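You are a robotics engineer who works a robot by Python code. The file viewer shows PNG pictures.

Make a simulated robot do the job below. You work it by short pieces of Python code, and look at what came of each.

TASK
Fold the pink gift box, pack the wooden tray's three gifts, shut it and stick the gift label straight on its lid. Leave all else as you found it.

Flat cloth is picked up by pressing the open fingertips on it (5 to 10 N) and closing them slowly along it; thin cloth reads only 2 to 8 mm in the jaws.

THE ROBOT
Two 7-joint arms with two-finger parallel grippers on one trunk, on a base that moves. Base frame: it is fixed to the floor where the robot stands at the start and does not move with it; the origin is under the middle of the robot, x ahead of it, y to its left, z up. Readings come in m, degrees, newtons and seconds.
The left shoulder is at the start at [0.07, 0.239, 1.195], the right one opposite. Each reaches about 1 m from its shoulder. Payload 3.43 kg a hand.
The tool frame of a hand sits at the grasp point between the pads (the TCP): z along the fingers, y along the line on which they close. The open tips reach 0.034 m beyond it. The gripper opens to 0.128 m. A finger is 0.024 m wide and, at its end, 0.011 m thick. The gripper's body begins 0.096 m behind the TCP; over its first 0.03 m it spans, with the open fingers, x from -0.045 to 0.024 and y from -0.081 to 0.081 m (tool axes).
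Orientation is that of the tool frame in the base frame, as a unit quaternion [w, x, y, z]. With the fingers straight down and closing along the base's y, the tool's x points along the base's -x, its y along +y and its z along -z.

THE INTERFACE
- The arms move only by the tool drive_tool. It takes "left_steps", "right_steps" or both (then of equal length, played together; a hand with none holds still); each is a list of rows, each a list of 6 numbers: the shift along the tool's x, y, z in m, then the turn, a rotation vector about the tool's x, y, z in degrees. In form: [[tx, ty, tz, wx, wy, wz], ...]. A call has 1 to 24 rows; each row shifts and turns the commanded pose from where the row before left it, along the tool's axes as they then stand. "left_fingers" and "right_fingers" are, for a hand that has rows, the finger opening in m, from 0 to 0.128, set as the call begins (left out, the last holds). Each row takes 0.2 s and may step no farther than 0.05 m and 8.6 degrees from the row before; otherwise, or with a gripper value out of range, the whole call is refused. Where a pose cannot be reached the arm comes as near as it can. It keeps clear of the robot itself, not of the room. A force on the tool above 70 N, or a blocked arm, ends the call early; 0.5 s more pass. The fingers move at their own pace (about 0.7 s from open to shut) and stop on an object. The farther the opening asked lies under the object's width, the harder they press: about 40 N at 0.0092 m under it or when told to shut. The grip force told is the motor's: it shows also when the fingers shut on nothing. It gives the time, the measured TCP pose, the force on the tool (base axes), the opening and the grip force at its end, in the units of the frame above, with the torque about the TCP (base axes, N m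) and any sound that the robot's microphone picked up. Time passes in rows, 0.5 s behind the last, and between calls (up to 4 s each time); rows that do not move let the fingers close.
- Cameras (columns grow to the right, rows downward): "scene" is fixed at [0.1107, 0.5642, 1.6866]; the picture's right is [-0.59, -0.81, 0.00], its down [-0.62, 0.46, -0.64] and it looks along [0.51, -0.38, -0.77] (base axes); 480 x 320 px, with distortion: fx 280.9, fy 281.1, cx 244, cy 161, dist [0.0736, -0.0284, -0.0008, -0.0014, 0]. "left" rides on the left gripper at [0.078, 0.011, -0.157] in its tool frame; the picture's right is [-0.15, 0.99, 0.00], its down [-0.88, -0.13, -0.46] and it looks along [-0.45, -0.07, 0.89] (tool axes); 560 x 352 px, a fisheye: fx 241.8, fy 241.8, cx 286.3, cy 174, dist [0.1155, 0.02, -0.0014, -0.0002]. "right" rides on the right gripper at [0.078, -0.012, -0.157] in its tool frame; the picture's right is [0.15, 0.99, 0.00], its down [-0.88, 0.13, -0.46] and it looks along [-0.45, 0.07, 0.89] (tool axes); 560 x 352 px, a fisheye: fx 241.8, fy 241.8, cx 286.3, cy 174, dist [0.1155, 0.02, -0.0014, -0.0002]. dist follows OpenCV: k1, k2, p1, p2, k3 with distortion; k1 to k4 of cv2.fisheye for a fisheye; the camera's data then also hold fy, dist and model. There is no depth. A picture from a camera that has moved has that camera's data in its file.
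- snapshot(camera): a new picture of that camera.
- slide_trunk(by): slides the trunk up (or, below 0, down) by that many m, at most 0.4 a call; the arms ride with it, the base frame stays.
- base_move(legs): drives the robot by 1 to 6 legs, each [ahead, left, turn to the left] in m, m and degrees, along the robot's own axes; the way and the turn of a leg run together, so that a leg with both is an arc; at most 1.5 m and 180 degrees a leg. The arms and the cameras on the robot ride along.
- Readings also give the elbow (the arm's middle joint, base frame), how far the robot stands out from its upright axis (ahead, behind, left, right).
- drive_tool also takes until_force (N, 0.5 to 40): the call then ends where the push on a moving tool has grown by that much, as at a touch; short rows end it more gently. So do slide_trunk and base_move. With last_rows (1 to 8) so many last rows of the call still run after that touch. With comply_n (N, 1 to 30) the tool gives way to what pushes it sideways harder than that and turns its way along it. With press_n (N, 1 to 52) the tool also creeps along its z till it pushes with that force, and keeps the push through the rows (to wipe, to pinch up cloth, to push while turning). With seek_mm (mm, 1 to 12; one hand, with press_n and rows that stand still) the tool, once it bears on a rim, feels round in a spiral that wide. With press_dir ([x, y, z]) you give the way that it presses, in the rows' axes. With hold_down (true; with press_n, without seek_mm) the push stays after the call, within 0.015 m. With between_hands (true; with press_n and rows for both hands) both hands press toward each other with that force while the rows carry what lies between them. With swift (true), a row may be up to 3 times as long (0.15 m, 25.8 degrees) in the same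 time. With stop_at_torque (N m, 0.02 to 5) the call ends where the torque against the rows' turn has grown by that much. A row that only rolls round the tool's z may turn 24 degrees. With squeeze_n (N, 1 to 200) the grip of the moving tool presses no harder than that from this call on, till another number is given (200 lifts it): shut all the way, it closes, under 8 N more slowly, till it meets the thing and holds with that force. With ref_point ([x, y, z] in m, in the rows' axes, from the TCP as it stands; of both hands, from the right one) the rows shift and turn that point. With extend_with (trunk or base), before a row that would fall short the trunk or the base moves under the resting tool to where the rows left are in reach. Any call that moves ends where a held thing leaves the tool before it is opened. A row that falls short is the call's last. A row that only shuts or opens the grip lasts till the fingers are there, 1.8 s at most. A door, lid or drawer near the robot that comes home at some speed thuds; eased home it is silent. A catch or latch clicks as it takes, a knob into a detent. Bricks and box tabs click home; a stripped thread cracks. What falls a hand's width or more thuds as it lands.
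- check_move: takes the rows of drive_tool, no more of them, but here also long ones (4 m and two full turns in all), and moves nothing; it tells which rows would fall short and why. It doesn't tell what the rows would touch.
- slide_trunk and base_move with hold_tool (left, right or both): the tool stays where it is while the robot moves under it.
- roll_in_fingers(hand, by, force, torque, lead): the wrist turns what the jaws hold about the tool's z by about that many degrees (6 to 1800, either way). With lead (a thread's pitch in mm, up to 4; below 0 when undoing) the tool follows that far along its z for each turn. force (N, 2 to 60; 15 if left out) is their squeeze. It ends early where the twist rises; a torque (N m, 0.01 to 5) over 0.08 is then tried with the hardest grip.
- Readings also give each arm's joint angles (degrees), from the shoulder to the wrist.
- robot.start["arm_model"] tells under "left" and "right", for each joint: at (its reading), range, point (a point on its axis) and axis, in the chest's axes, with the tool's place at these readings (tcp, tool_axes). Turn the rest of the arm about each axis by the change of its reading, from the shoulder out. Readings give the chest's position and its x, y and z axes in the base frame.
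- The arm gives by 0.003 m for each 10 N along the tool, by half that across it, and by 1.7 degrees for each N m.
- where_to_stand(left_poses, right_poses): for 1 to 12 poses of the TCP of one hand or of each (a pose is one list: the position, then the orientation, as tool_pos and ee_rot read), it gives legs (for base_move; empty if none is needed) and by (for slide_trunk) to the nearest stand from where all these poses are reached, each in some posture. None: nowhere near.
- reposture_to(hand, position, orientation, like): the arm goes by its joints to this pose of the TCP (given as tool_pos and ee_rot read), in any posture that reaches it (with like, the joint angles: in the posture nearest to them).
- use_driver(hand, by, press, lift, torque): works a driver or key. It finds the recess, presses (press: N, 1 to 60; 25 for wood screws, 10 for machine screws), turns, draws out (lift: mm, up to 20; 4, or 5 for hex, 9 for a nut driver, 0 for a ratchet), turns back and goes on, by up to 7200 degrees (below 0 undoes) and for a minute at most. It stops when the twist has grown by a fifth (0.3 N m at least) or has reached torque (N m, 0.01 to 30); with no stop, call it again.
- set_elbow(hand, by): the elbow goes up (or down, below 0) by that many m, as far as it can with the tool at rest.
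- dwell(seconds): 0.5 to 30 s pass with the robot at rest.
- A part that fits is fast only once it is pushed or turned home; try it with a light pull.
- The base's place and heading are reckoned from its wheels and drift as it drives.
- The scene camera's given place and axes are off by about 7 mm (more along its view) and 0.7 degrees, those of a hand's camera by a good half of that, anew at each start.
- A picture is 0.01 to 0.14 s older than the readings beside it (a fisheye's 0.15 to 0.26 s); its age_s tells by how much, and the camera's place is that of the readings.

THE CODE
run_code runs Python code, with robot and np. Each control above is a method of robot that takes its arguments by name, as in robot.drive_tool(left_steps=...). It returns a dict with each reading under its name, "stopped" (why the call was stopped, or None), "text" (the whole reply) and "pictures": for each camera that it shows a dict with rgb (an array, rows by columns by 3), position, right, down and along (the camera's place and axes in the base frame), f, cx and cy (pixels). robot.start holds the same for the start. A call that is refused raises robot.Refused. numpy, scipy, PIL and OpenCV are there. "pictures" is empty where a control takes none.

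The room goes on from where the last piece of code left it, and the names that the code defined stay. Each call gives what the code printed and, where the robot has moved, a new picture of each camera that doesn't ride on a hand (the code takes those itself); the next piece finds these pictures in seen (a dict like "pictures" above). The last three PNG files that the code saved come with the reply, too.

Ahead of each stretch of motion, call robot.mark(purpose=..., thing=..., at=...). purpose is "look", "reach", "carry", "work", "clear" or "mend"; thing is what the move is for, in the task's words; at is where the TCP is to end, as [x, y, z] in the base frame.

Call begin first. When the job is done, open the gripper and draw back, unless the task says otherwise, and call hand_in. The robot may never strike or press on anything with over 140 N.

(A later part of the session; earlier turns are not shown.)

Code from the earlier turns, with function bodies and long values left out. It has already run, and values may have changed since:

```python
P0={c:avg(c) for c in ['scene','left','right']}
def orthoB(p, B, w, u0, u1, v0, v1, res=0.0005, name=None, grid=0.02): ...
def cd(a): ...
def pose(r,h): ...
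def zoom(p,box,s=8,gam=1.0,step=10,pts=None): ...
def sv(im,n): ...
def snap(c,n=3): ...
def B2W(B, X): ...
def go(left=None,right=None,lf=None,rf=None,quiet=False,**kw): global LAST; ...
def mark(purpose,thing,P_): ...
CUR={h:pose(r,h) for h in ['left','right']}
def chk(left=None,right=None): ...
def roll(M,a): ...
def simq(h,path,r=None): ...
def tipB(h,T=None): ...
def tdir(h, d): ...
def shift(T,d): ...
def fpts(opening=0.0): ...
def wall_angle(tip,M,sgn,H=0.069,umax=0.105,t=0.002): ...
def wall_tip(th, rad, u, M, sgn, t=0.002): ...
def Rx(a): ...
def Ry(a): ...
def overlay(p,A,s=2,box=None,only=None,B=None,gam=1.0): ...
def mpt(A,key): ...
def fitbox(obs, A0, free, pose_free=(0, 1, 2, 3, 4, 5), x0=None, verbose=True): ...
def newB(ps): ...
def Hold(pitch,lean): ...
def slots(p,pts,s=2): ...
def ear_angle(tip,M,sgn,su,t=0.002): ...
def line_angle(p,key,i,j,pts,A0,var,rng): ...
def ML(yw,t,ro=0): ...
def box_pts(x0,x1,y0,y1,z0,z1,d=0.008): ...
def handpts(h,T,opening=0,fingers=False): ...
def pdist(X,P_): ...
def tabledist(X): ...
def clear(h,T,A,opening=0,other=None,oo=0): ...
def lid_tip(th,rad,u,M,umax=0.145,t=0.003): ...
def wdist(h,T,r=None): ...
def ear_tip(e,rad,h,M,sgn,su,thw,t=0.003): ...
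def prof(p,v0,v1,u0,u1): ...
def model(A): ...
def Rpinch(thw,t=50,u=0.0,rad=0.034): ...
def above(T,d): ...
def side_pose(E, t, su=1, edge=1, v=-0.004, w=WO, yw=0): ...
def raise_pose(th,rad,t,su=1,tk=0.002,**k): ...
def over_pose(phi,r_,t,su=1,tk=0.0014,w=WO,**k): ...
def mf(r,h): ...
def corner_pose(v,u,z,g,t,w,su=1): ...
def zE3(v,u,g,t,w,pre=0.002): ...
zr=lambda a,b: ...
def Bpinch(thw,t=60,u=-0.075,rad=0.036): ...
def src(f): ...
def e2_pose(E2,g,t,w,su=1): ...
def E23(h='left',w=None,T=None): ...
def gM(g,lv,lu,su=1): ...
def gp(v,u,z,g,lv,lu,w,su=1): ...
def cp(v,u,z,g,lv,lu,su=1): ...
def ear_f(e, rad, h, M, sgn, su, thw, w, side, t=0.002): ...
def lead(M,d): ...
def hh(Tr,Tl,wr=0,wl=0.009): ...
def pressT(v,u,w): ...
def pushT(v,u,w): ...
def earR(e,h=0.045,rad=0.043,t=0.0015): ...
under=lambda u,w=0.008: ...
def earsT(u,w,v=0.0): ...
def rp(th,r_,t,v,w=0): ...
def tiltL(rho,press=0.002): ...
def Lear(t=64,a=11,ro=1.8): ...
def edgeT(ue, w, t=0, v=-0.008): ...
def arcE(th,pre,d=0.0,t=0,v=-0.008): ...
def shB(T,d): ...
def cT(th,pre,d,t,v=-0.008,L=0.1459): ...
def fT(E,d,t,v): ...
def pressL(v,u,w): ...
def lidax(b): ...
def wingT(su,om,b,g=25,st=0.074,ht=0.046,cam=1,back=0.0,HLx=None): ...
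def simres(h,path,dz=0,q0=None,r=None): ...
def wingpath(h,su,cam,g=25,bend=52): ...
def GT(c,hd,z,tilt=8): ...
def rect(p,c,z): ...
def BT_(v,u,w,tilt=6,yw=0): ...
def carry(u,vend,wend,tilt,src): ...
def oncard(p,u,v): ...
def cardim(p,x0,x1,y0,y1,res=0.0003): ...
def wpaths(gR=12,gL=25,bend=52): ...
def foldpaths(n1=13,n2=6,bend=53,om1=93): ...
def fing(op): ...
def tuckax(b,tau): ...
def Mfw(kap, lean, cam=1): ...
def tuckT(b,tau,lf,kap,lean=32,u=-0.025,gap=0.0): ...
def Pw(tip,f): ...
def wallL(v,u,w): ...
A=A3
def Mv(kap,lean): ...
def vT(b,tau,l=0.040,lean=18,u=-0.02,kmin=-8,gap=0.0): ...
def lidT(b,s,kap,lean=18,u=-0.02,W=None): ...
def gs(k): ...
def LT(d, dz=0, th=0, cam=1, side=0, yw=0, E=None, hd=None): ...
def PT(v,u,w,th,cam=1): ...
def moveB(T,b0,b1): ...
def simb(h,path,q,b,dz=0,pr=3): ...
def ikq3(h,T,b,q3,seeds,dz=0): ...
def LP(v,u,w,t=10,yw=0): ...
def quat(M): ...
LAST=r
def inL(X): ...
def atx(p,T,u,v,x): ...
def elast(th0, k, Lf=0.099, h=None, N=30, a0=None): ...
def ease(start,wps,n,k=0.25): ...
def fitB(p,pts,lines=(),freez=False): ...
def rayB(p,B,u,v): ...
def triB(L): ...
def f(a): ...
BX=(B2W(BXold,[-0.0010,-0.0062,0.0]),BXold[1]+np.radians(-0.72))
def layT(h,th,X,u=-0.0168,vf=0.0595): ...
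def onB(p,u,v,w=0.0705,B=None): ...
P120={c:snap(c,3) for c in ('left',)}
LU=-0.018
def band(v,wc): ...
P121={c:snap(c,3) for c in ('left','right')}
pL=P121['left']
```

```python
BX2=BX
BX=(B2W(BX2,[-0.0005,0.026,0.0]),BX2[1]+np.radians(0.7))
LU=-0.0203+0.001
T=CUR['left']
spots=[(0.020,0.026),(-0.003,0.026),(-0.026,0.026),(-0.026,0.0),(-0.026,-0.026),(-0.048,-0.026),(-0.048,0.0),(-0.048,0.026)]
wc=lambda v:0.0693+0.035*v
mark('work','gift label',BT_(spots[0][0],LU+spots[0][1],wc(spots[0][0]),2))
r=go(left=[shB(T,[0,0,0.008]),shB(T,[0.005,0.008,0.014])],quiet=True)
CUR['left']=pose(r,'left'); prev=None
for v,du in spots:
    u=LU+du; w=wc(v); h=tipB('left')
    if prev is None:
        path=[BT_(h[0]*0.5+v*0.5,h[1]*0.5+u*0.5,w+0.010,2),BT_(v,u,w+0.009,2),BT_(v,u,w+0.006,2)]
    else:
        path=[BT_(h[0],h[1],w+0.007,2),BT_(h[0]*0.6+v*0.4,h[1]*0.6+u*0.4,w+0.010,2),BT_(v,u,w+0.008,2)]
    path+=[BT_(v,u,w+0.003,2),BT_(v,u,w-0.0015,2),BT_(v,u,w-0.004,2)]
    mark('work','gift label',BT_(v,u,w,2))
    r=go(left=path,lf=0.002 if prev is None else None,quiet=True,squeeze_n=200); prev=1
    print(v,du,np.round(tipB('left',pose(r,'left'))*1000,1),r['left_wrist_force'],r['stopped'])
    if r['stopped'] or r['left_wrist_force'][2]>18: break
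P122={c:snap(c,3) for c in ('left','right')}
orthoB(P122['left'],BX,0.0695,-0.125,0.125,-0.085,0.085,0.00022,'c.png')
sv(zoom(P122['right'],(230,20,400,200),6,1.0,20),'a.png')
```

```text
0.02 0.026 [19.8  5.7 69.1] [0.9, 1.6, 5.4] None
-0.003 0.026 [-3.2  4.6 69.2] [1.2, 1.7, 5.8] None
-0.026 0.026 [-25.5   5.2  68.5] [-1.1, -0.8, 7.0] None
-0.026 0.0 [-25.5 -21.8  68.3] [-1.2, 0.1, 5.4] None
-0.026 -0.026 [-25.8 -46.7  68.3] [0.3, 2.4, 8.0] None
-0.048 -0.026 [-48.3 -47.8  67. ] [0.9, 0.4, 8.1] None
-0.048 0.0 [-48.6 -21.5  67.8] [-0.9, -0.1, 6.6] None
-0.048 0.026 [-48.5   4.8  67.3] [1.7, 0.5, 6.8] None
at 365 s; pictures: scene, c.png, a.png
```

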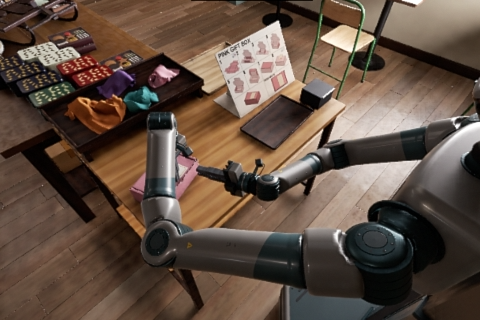

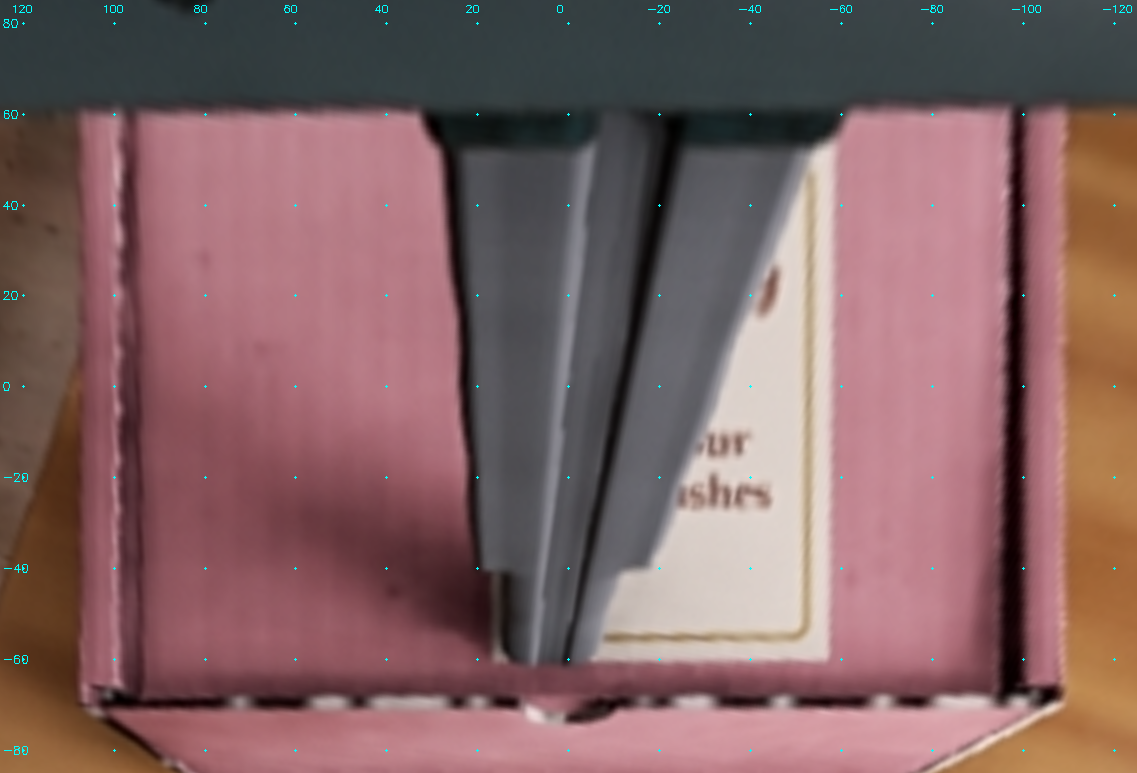

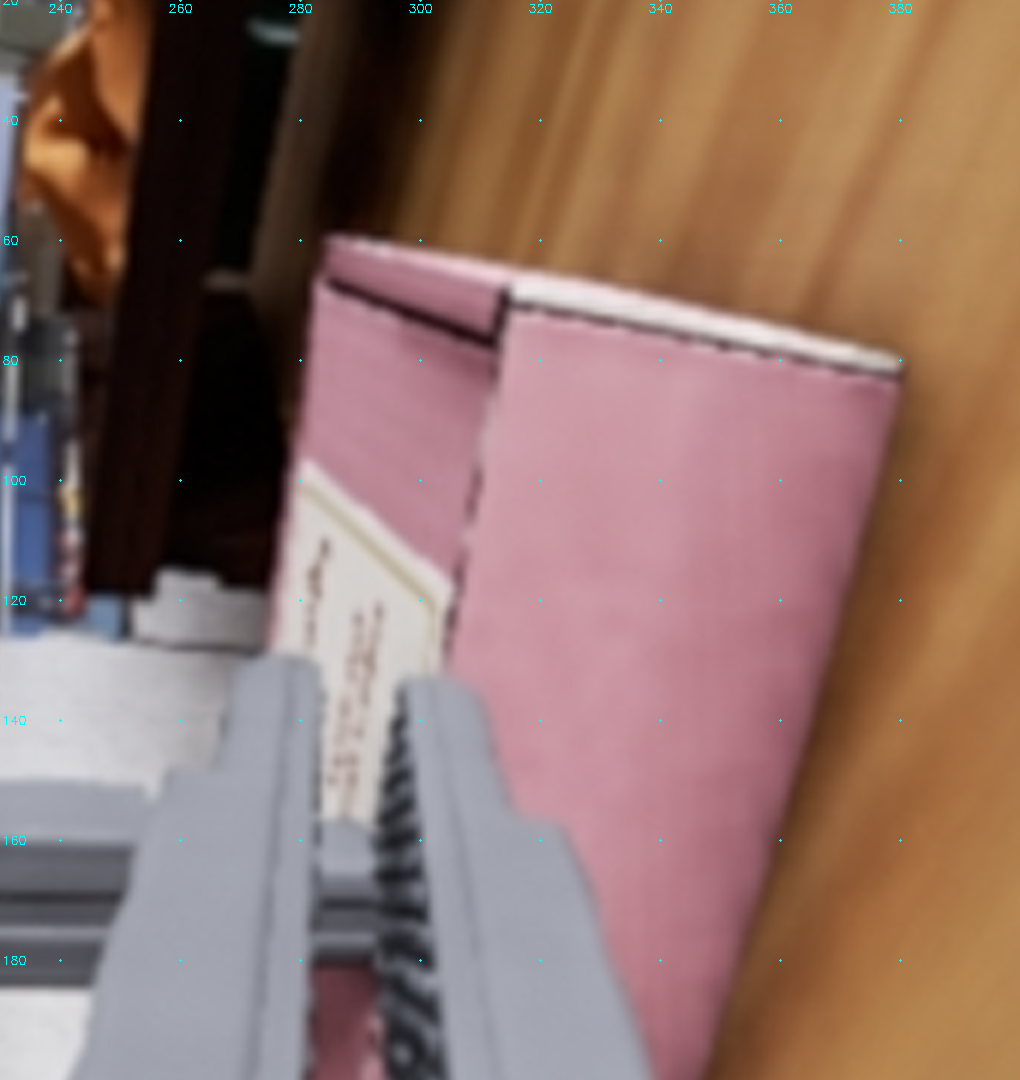

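```python
T=CUR['left']
LF=BT_(-0.055,0.045,0.225,12)
RF=shB(CUR['right'],[-0.075,-0.15,0.07])
mark('clear','pink gift box',LF)
p0=[shB(T,[0,0,0.008]),shB(T,[0,0.001,0.022])]
r=go(left=p0,right=[shB(CUR['right'],[-0.004,-0.004,0.003]),shB(CUR['right'],[-0.012,-0.016,0.010])],quiet=True)
pl=ease(CUR['left'],[LF],8); pr_=ease(CUR['right'],[RF],8)
chk(left=pl,right=pr_)
print([clear('left',pl[i],A,0.1,pr_[i],0.1).split('|')[-1] for i in range(8)])
r=go(left=pl,right=pr_,lf=0.11,rf=0.11,squeeze_n=200)
P123={c:snap(c,5) for c in ('left','right','scene')}
sv(zoom(P123['left'],(0,0,560,352),2,0.9,0),'a.png')
sv(zoom(P123['right'],(0,0,560,352),2,0.9,0),'b.png')
orthoB(P123['left'],BX,0.0695,-0.125,0.125,-0.085,0.085,0.00022,'c.png');
```

```text
every row is in reach
[' hands 52', ' hands 63', ' hands 84', ' hands 107', ' hands 133', ' hands 160', ' hands 184', ' hands 195']
t 367.9 stopped: None
left tip(v,u,w) [-55.   44.8 226.4] z [ 0.21  0.01 -0.98] F [ 0.3 -0.3  0.2] M [0.   0.02 0.02] w 0.1099 0.1 q [  86.   50.  -69.   96.   77. -104.   67.] err [-0.1 -0.4  1.3] 0.4
right tip(v,u,w) [-188.6 -196.4  165.2] z [ 0.98 -0.01 -0.21] F [-0.9 -0.6  0. ] M [0.   0.   0.04] w 0.11 0.0 q [ 49.  17. -74. 121. -14. -74. -25.] err [-0.7  0.9  0.6] 0.3
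  | left joints allow a turn about the tool's z of: [240.0, -110.0]
  | right joints allow a turn about the tool's z of: [120.0, -230.0]
  | stops so far: 1, the hardest at 73 N
at 368 s; pictures: scene, a.png, b.png, c.png
```

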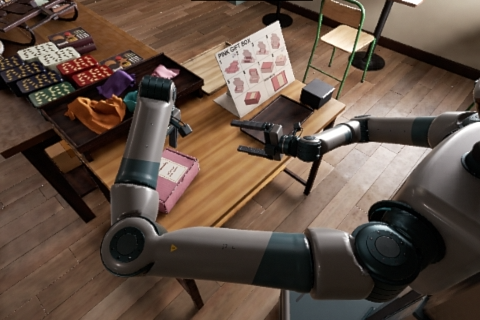

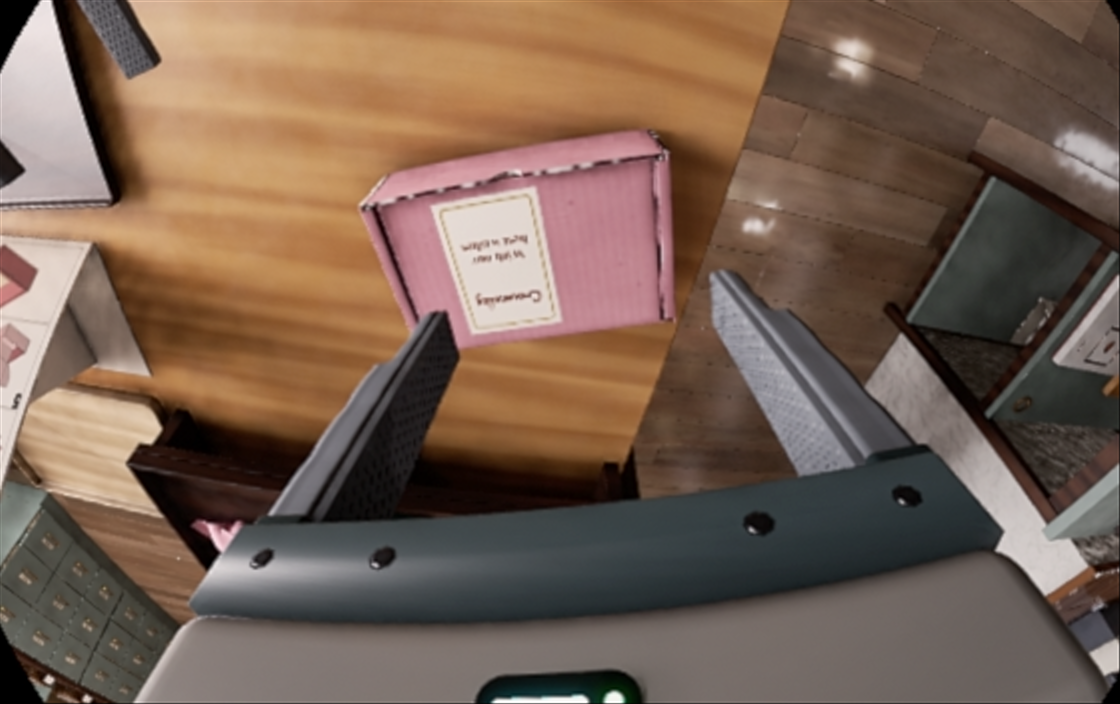

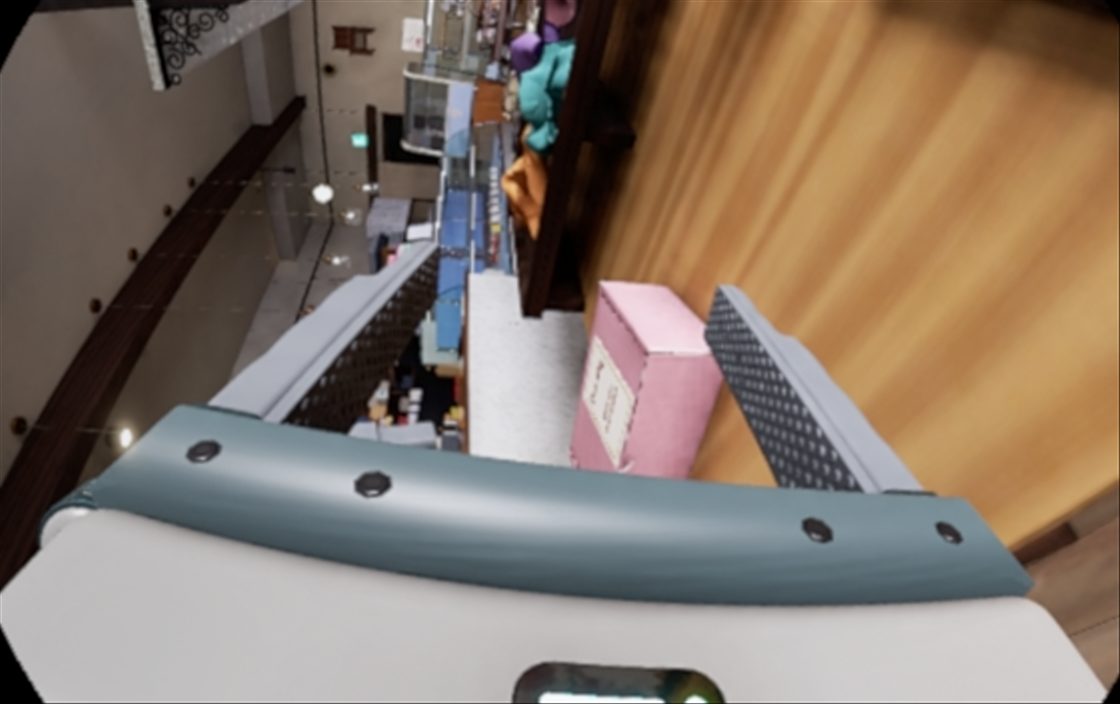

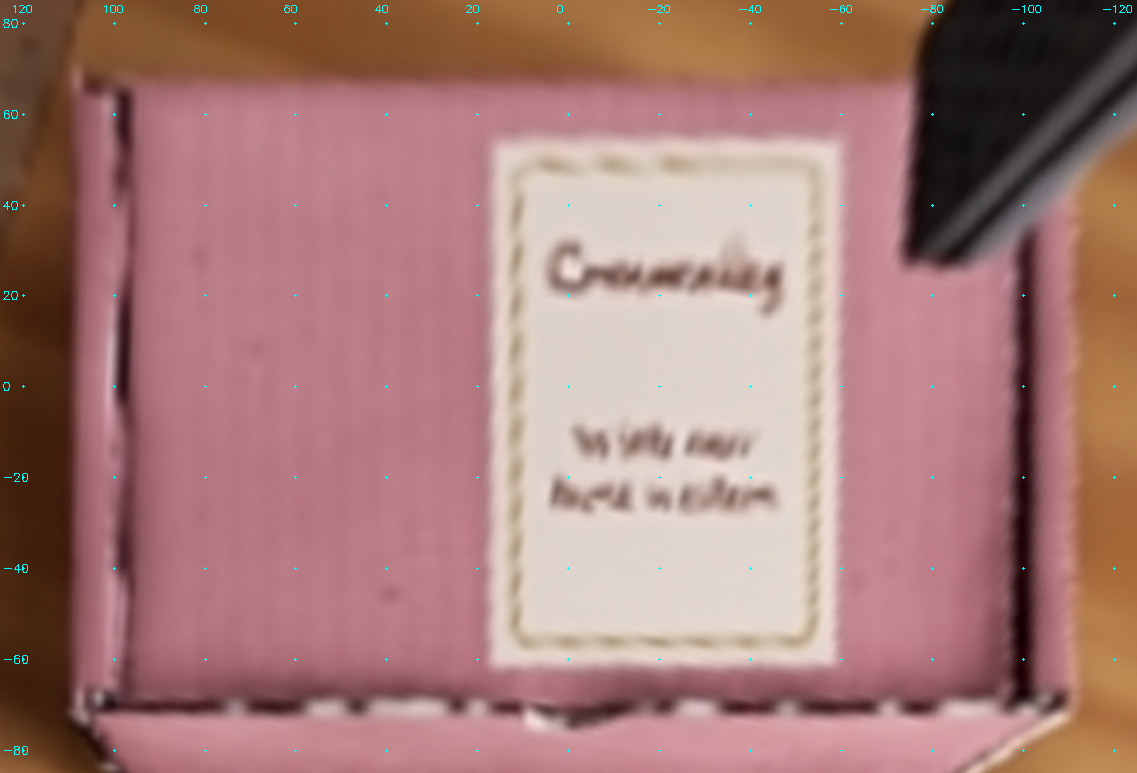

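```python
s1=snap('scene',5); s0=P0['scene']
sv(np.vstack([zoom(s0,(30,10,370,260),3,0.9,0),zoom(s1,(30,10,370,260),3,0.9,0)]),'a.png')
sv(np.hstack([zoom(s0,(225,65,355,160),5,0.8,10),zoom(s1,(225,65,355,160),5,0.8,10)]),'b.png')
sv(np.hstack([zoom(snap('right',4),(270,125,380,245),6,1.2,0),zoom(snap('left',4),(170,55,350,175),6,0.9,0)[:, :780]]),'c.png')
```

```text
at 368 s; pictures: a.png, b.png, c.png
```

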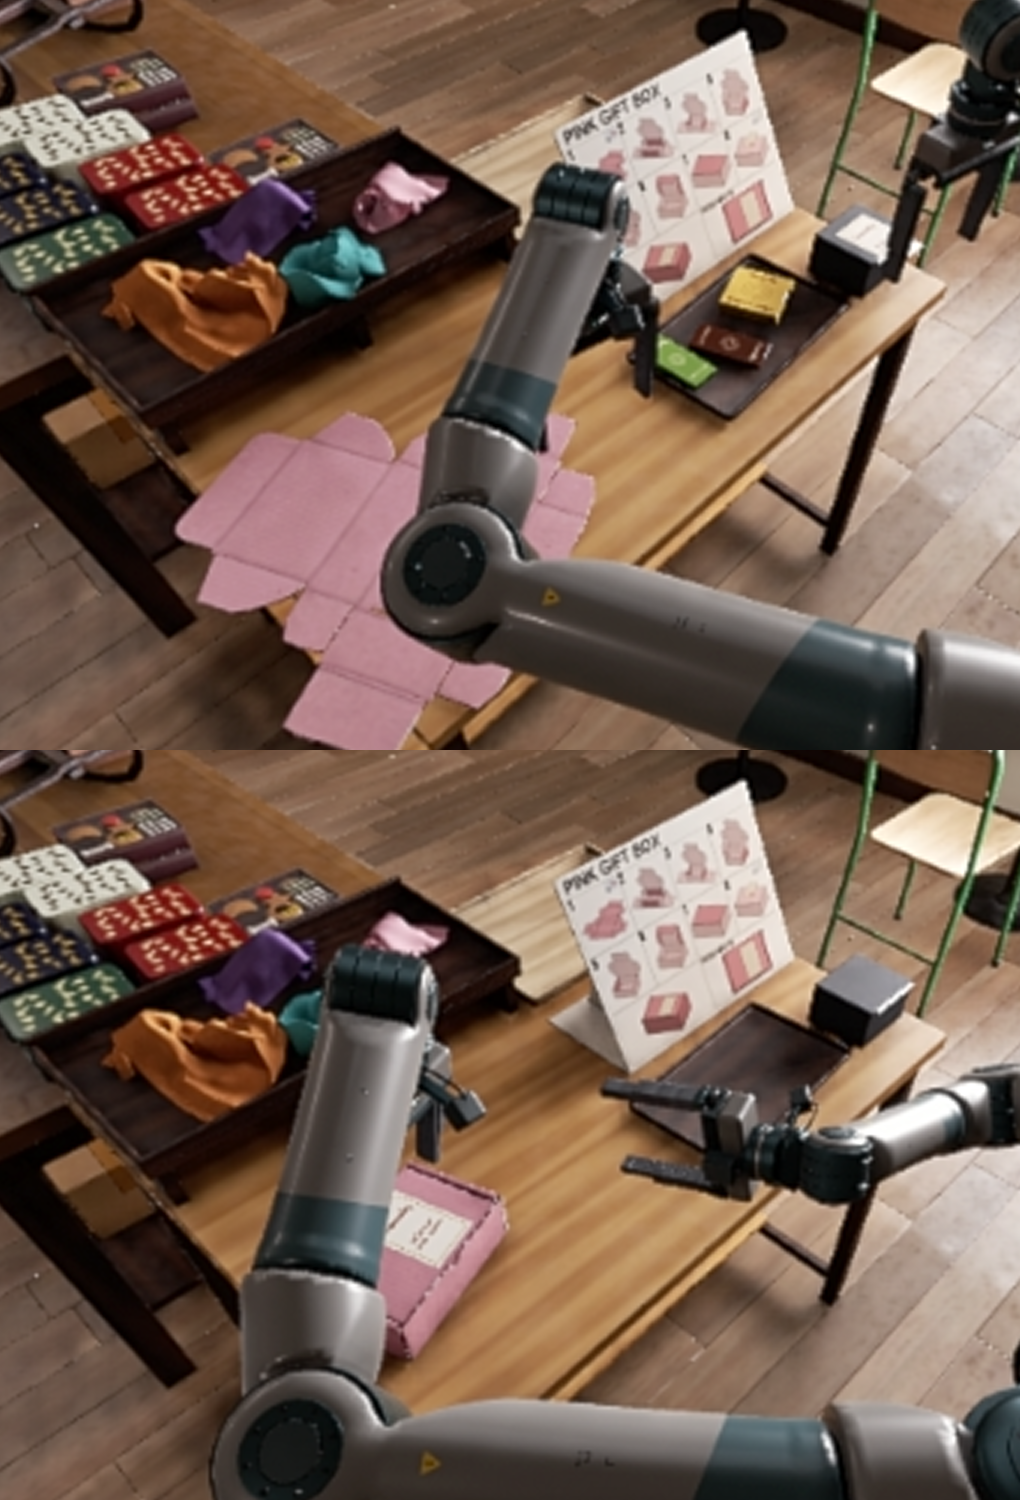

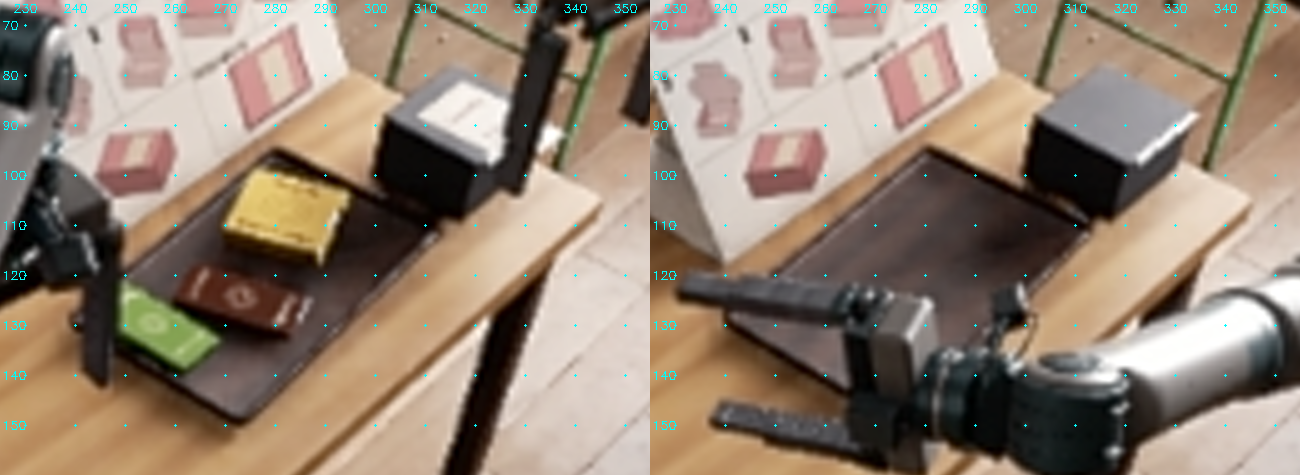

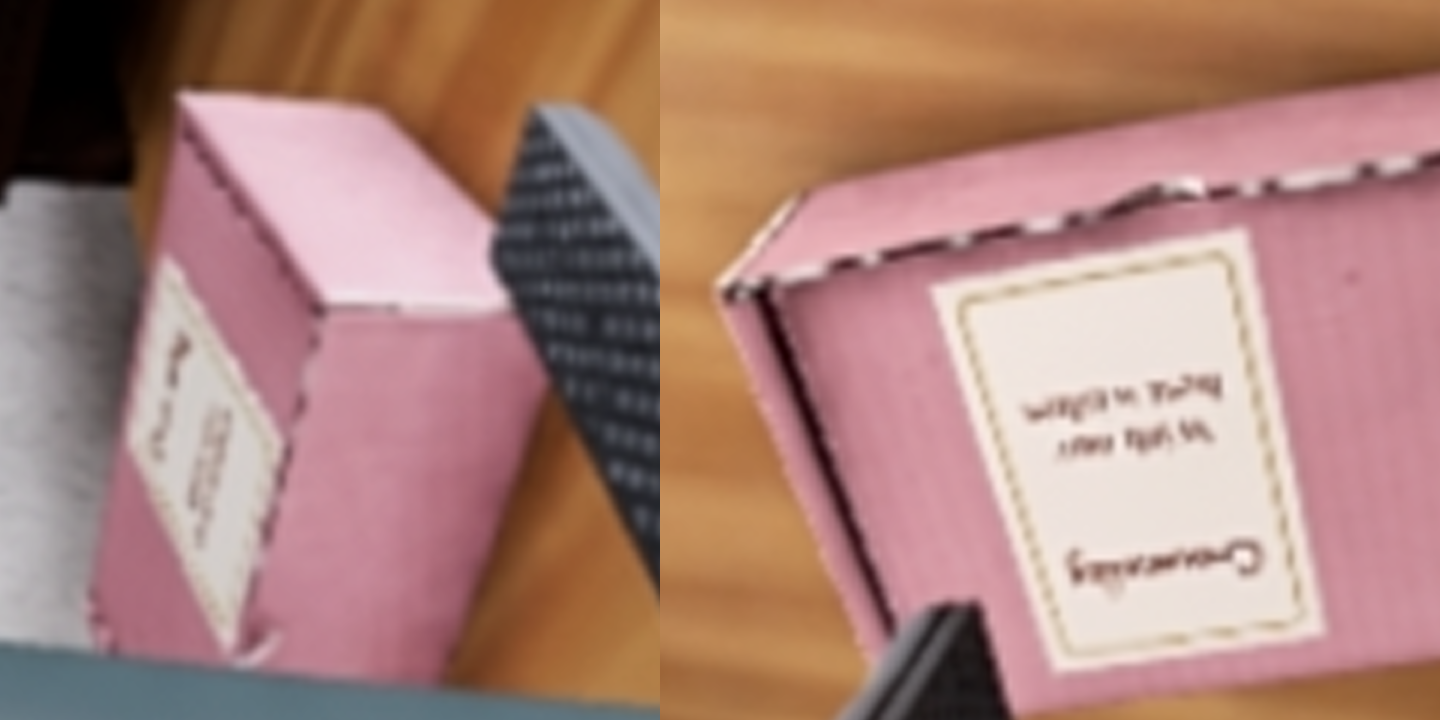

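Request:
hand_in()

```text
Handed in.
```

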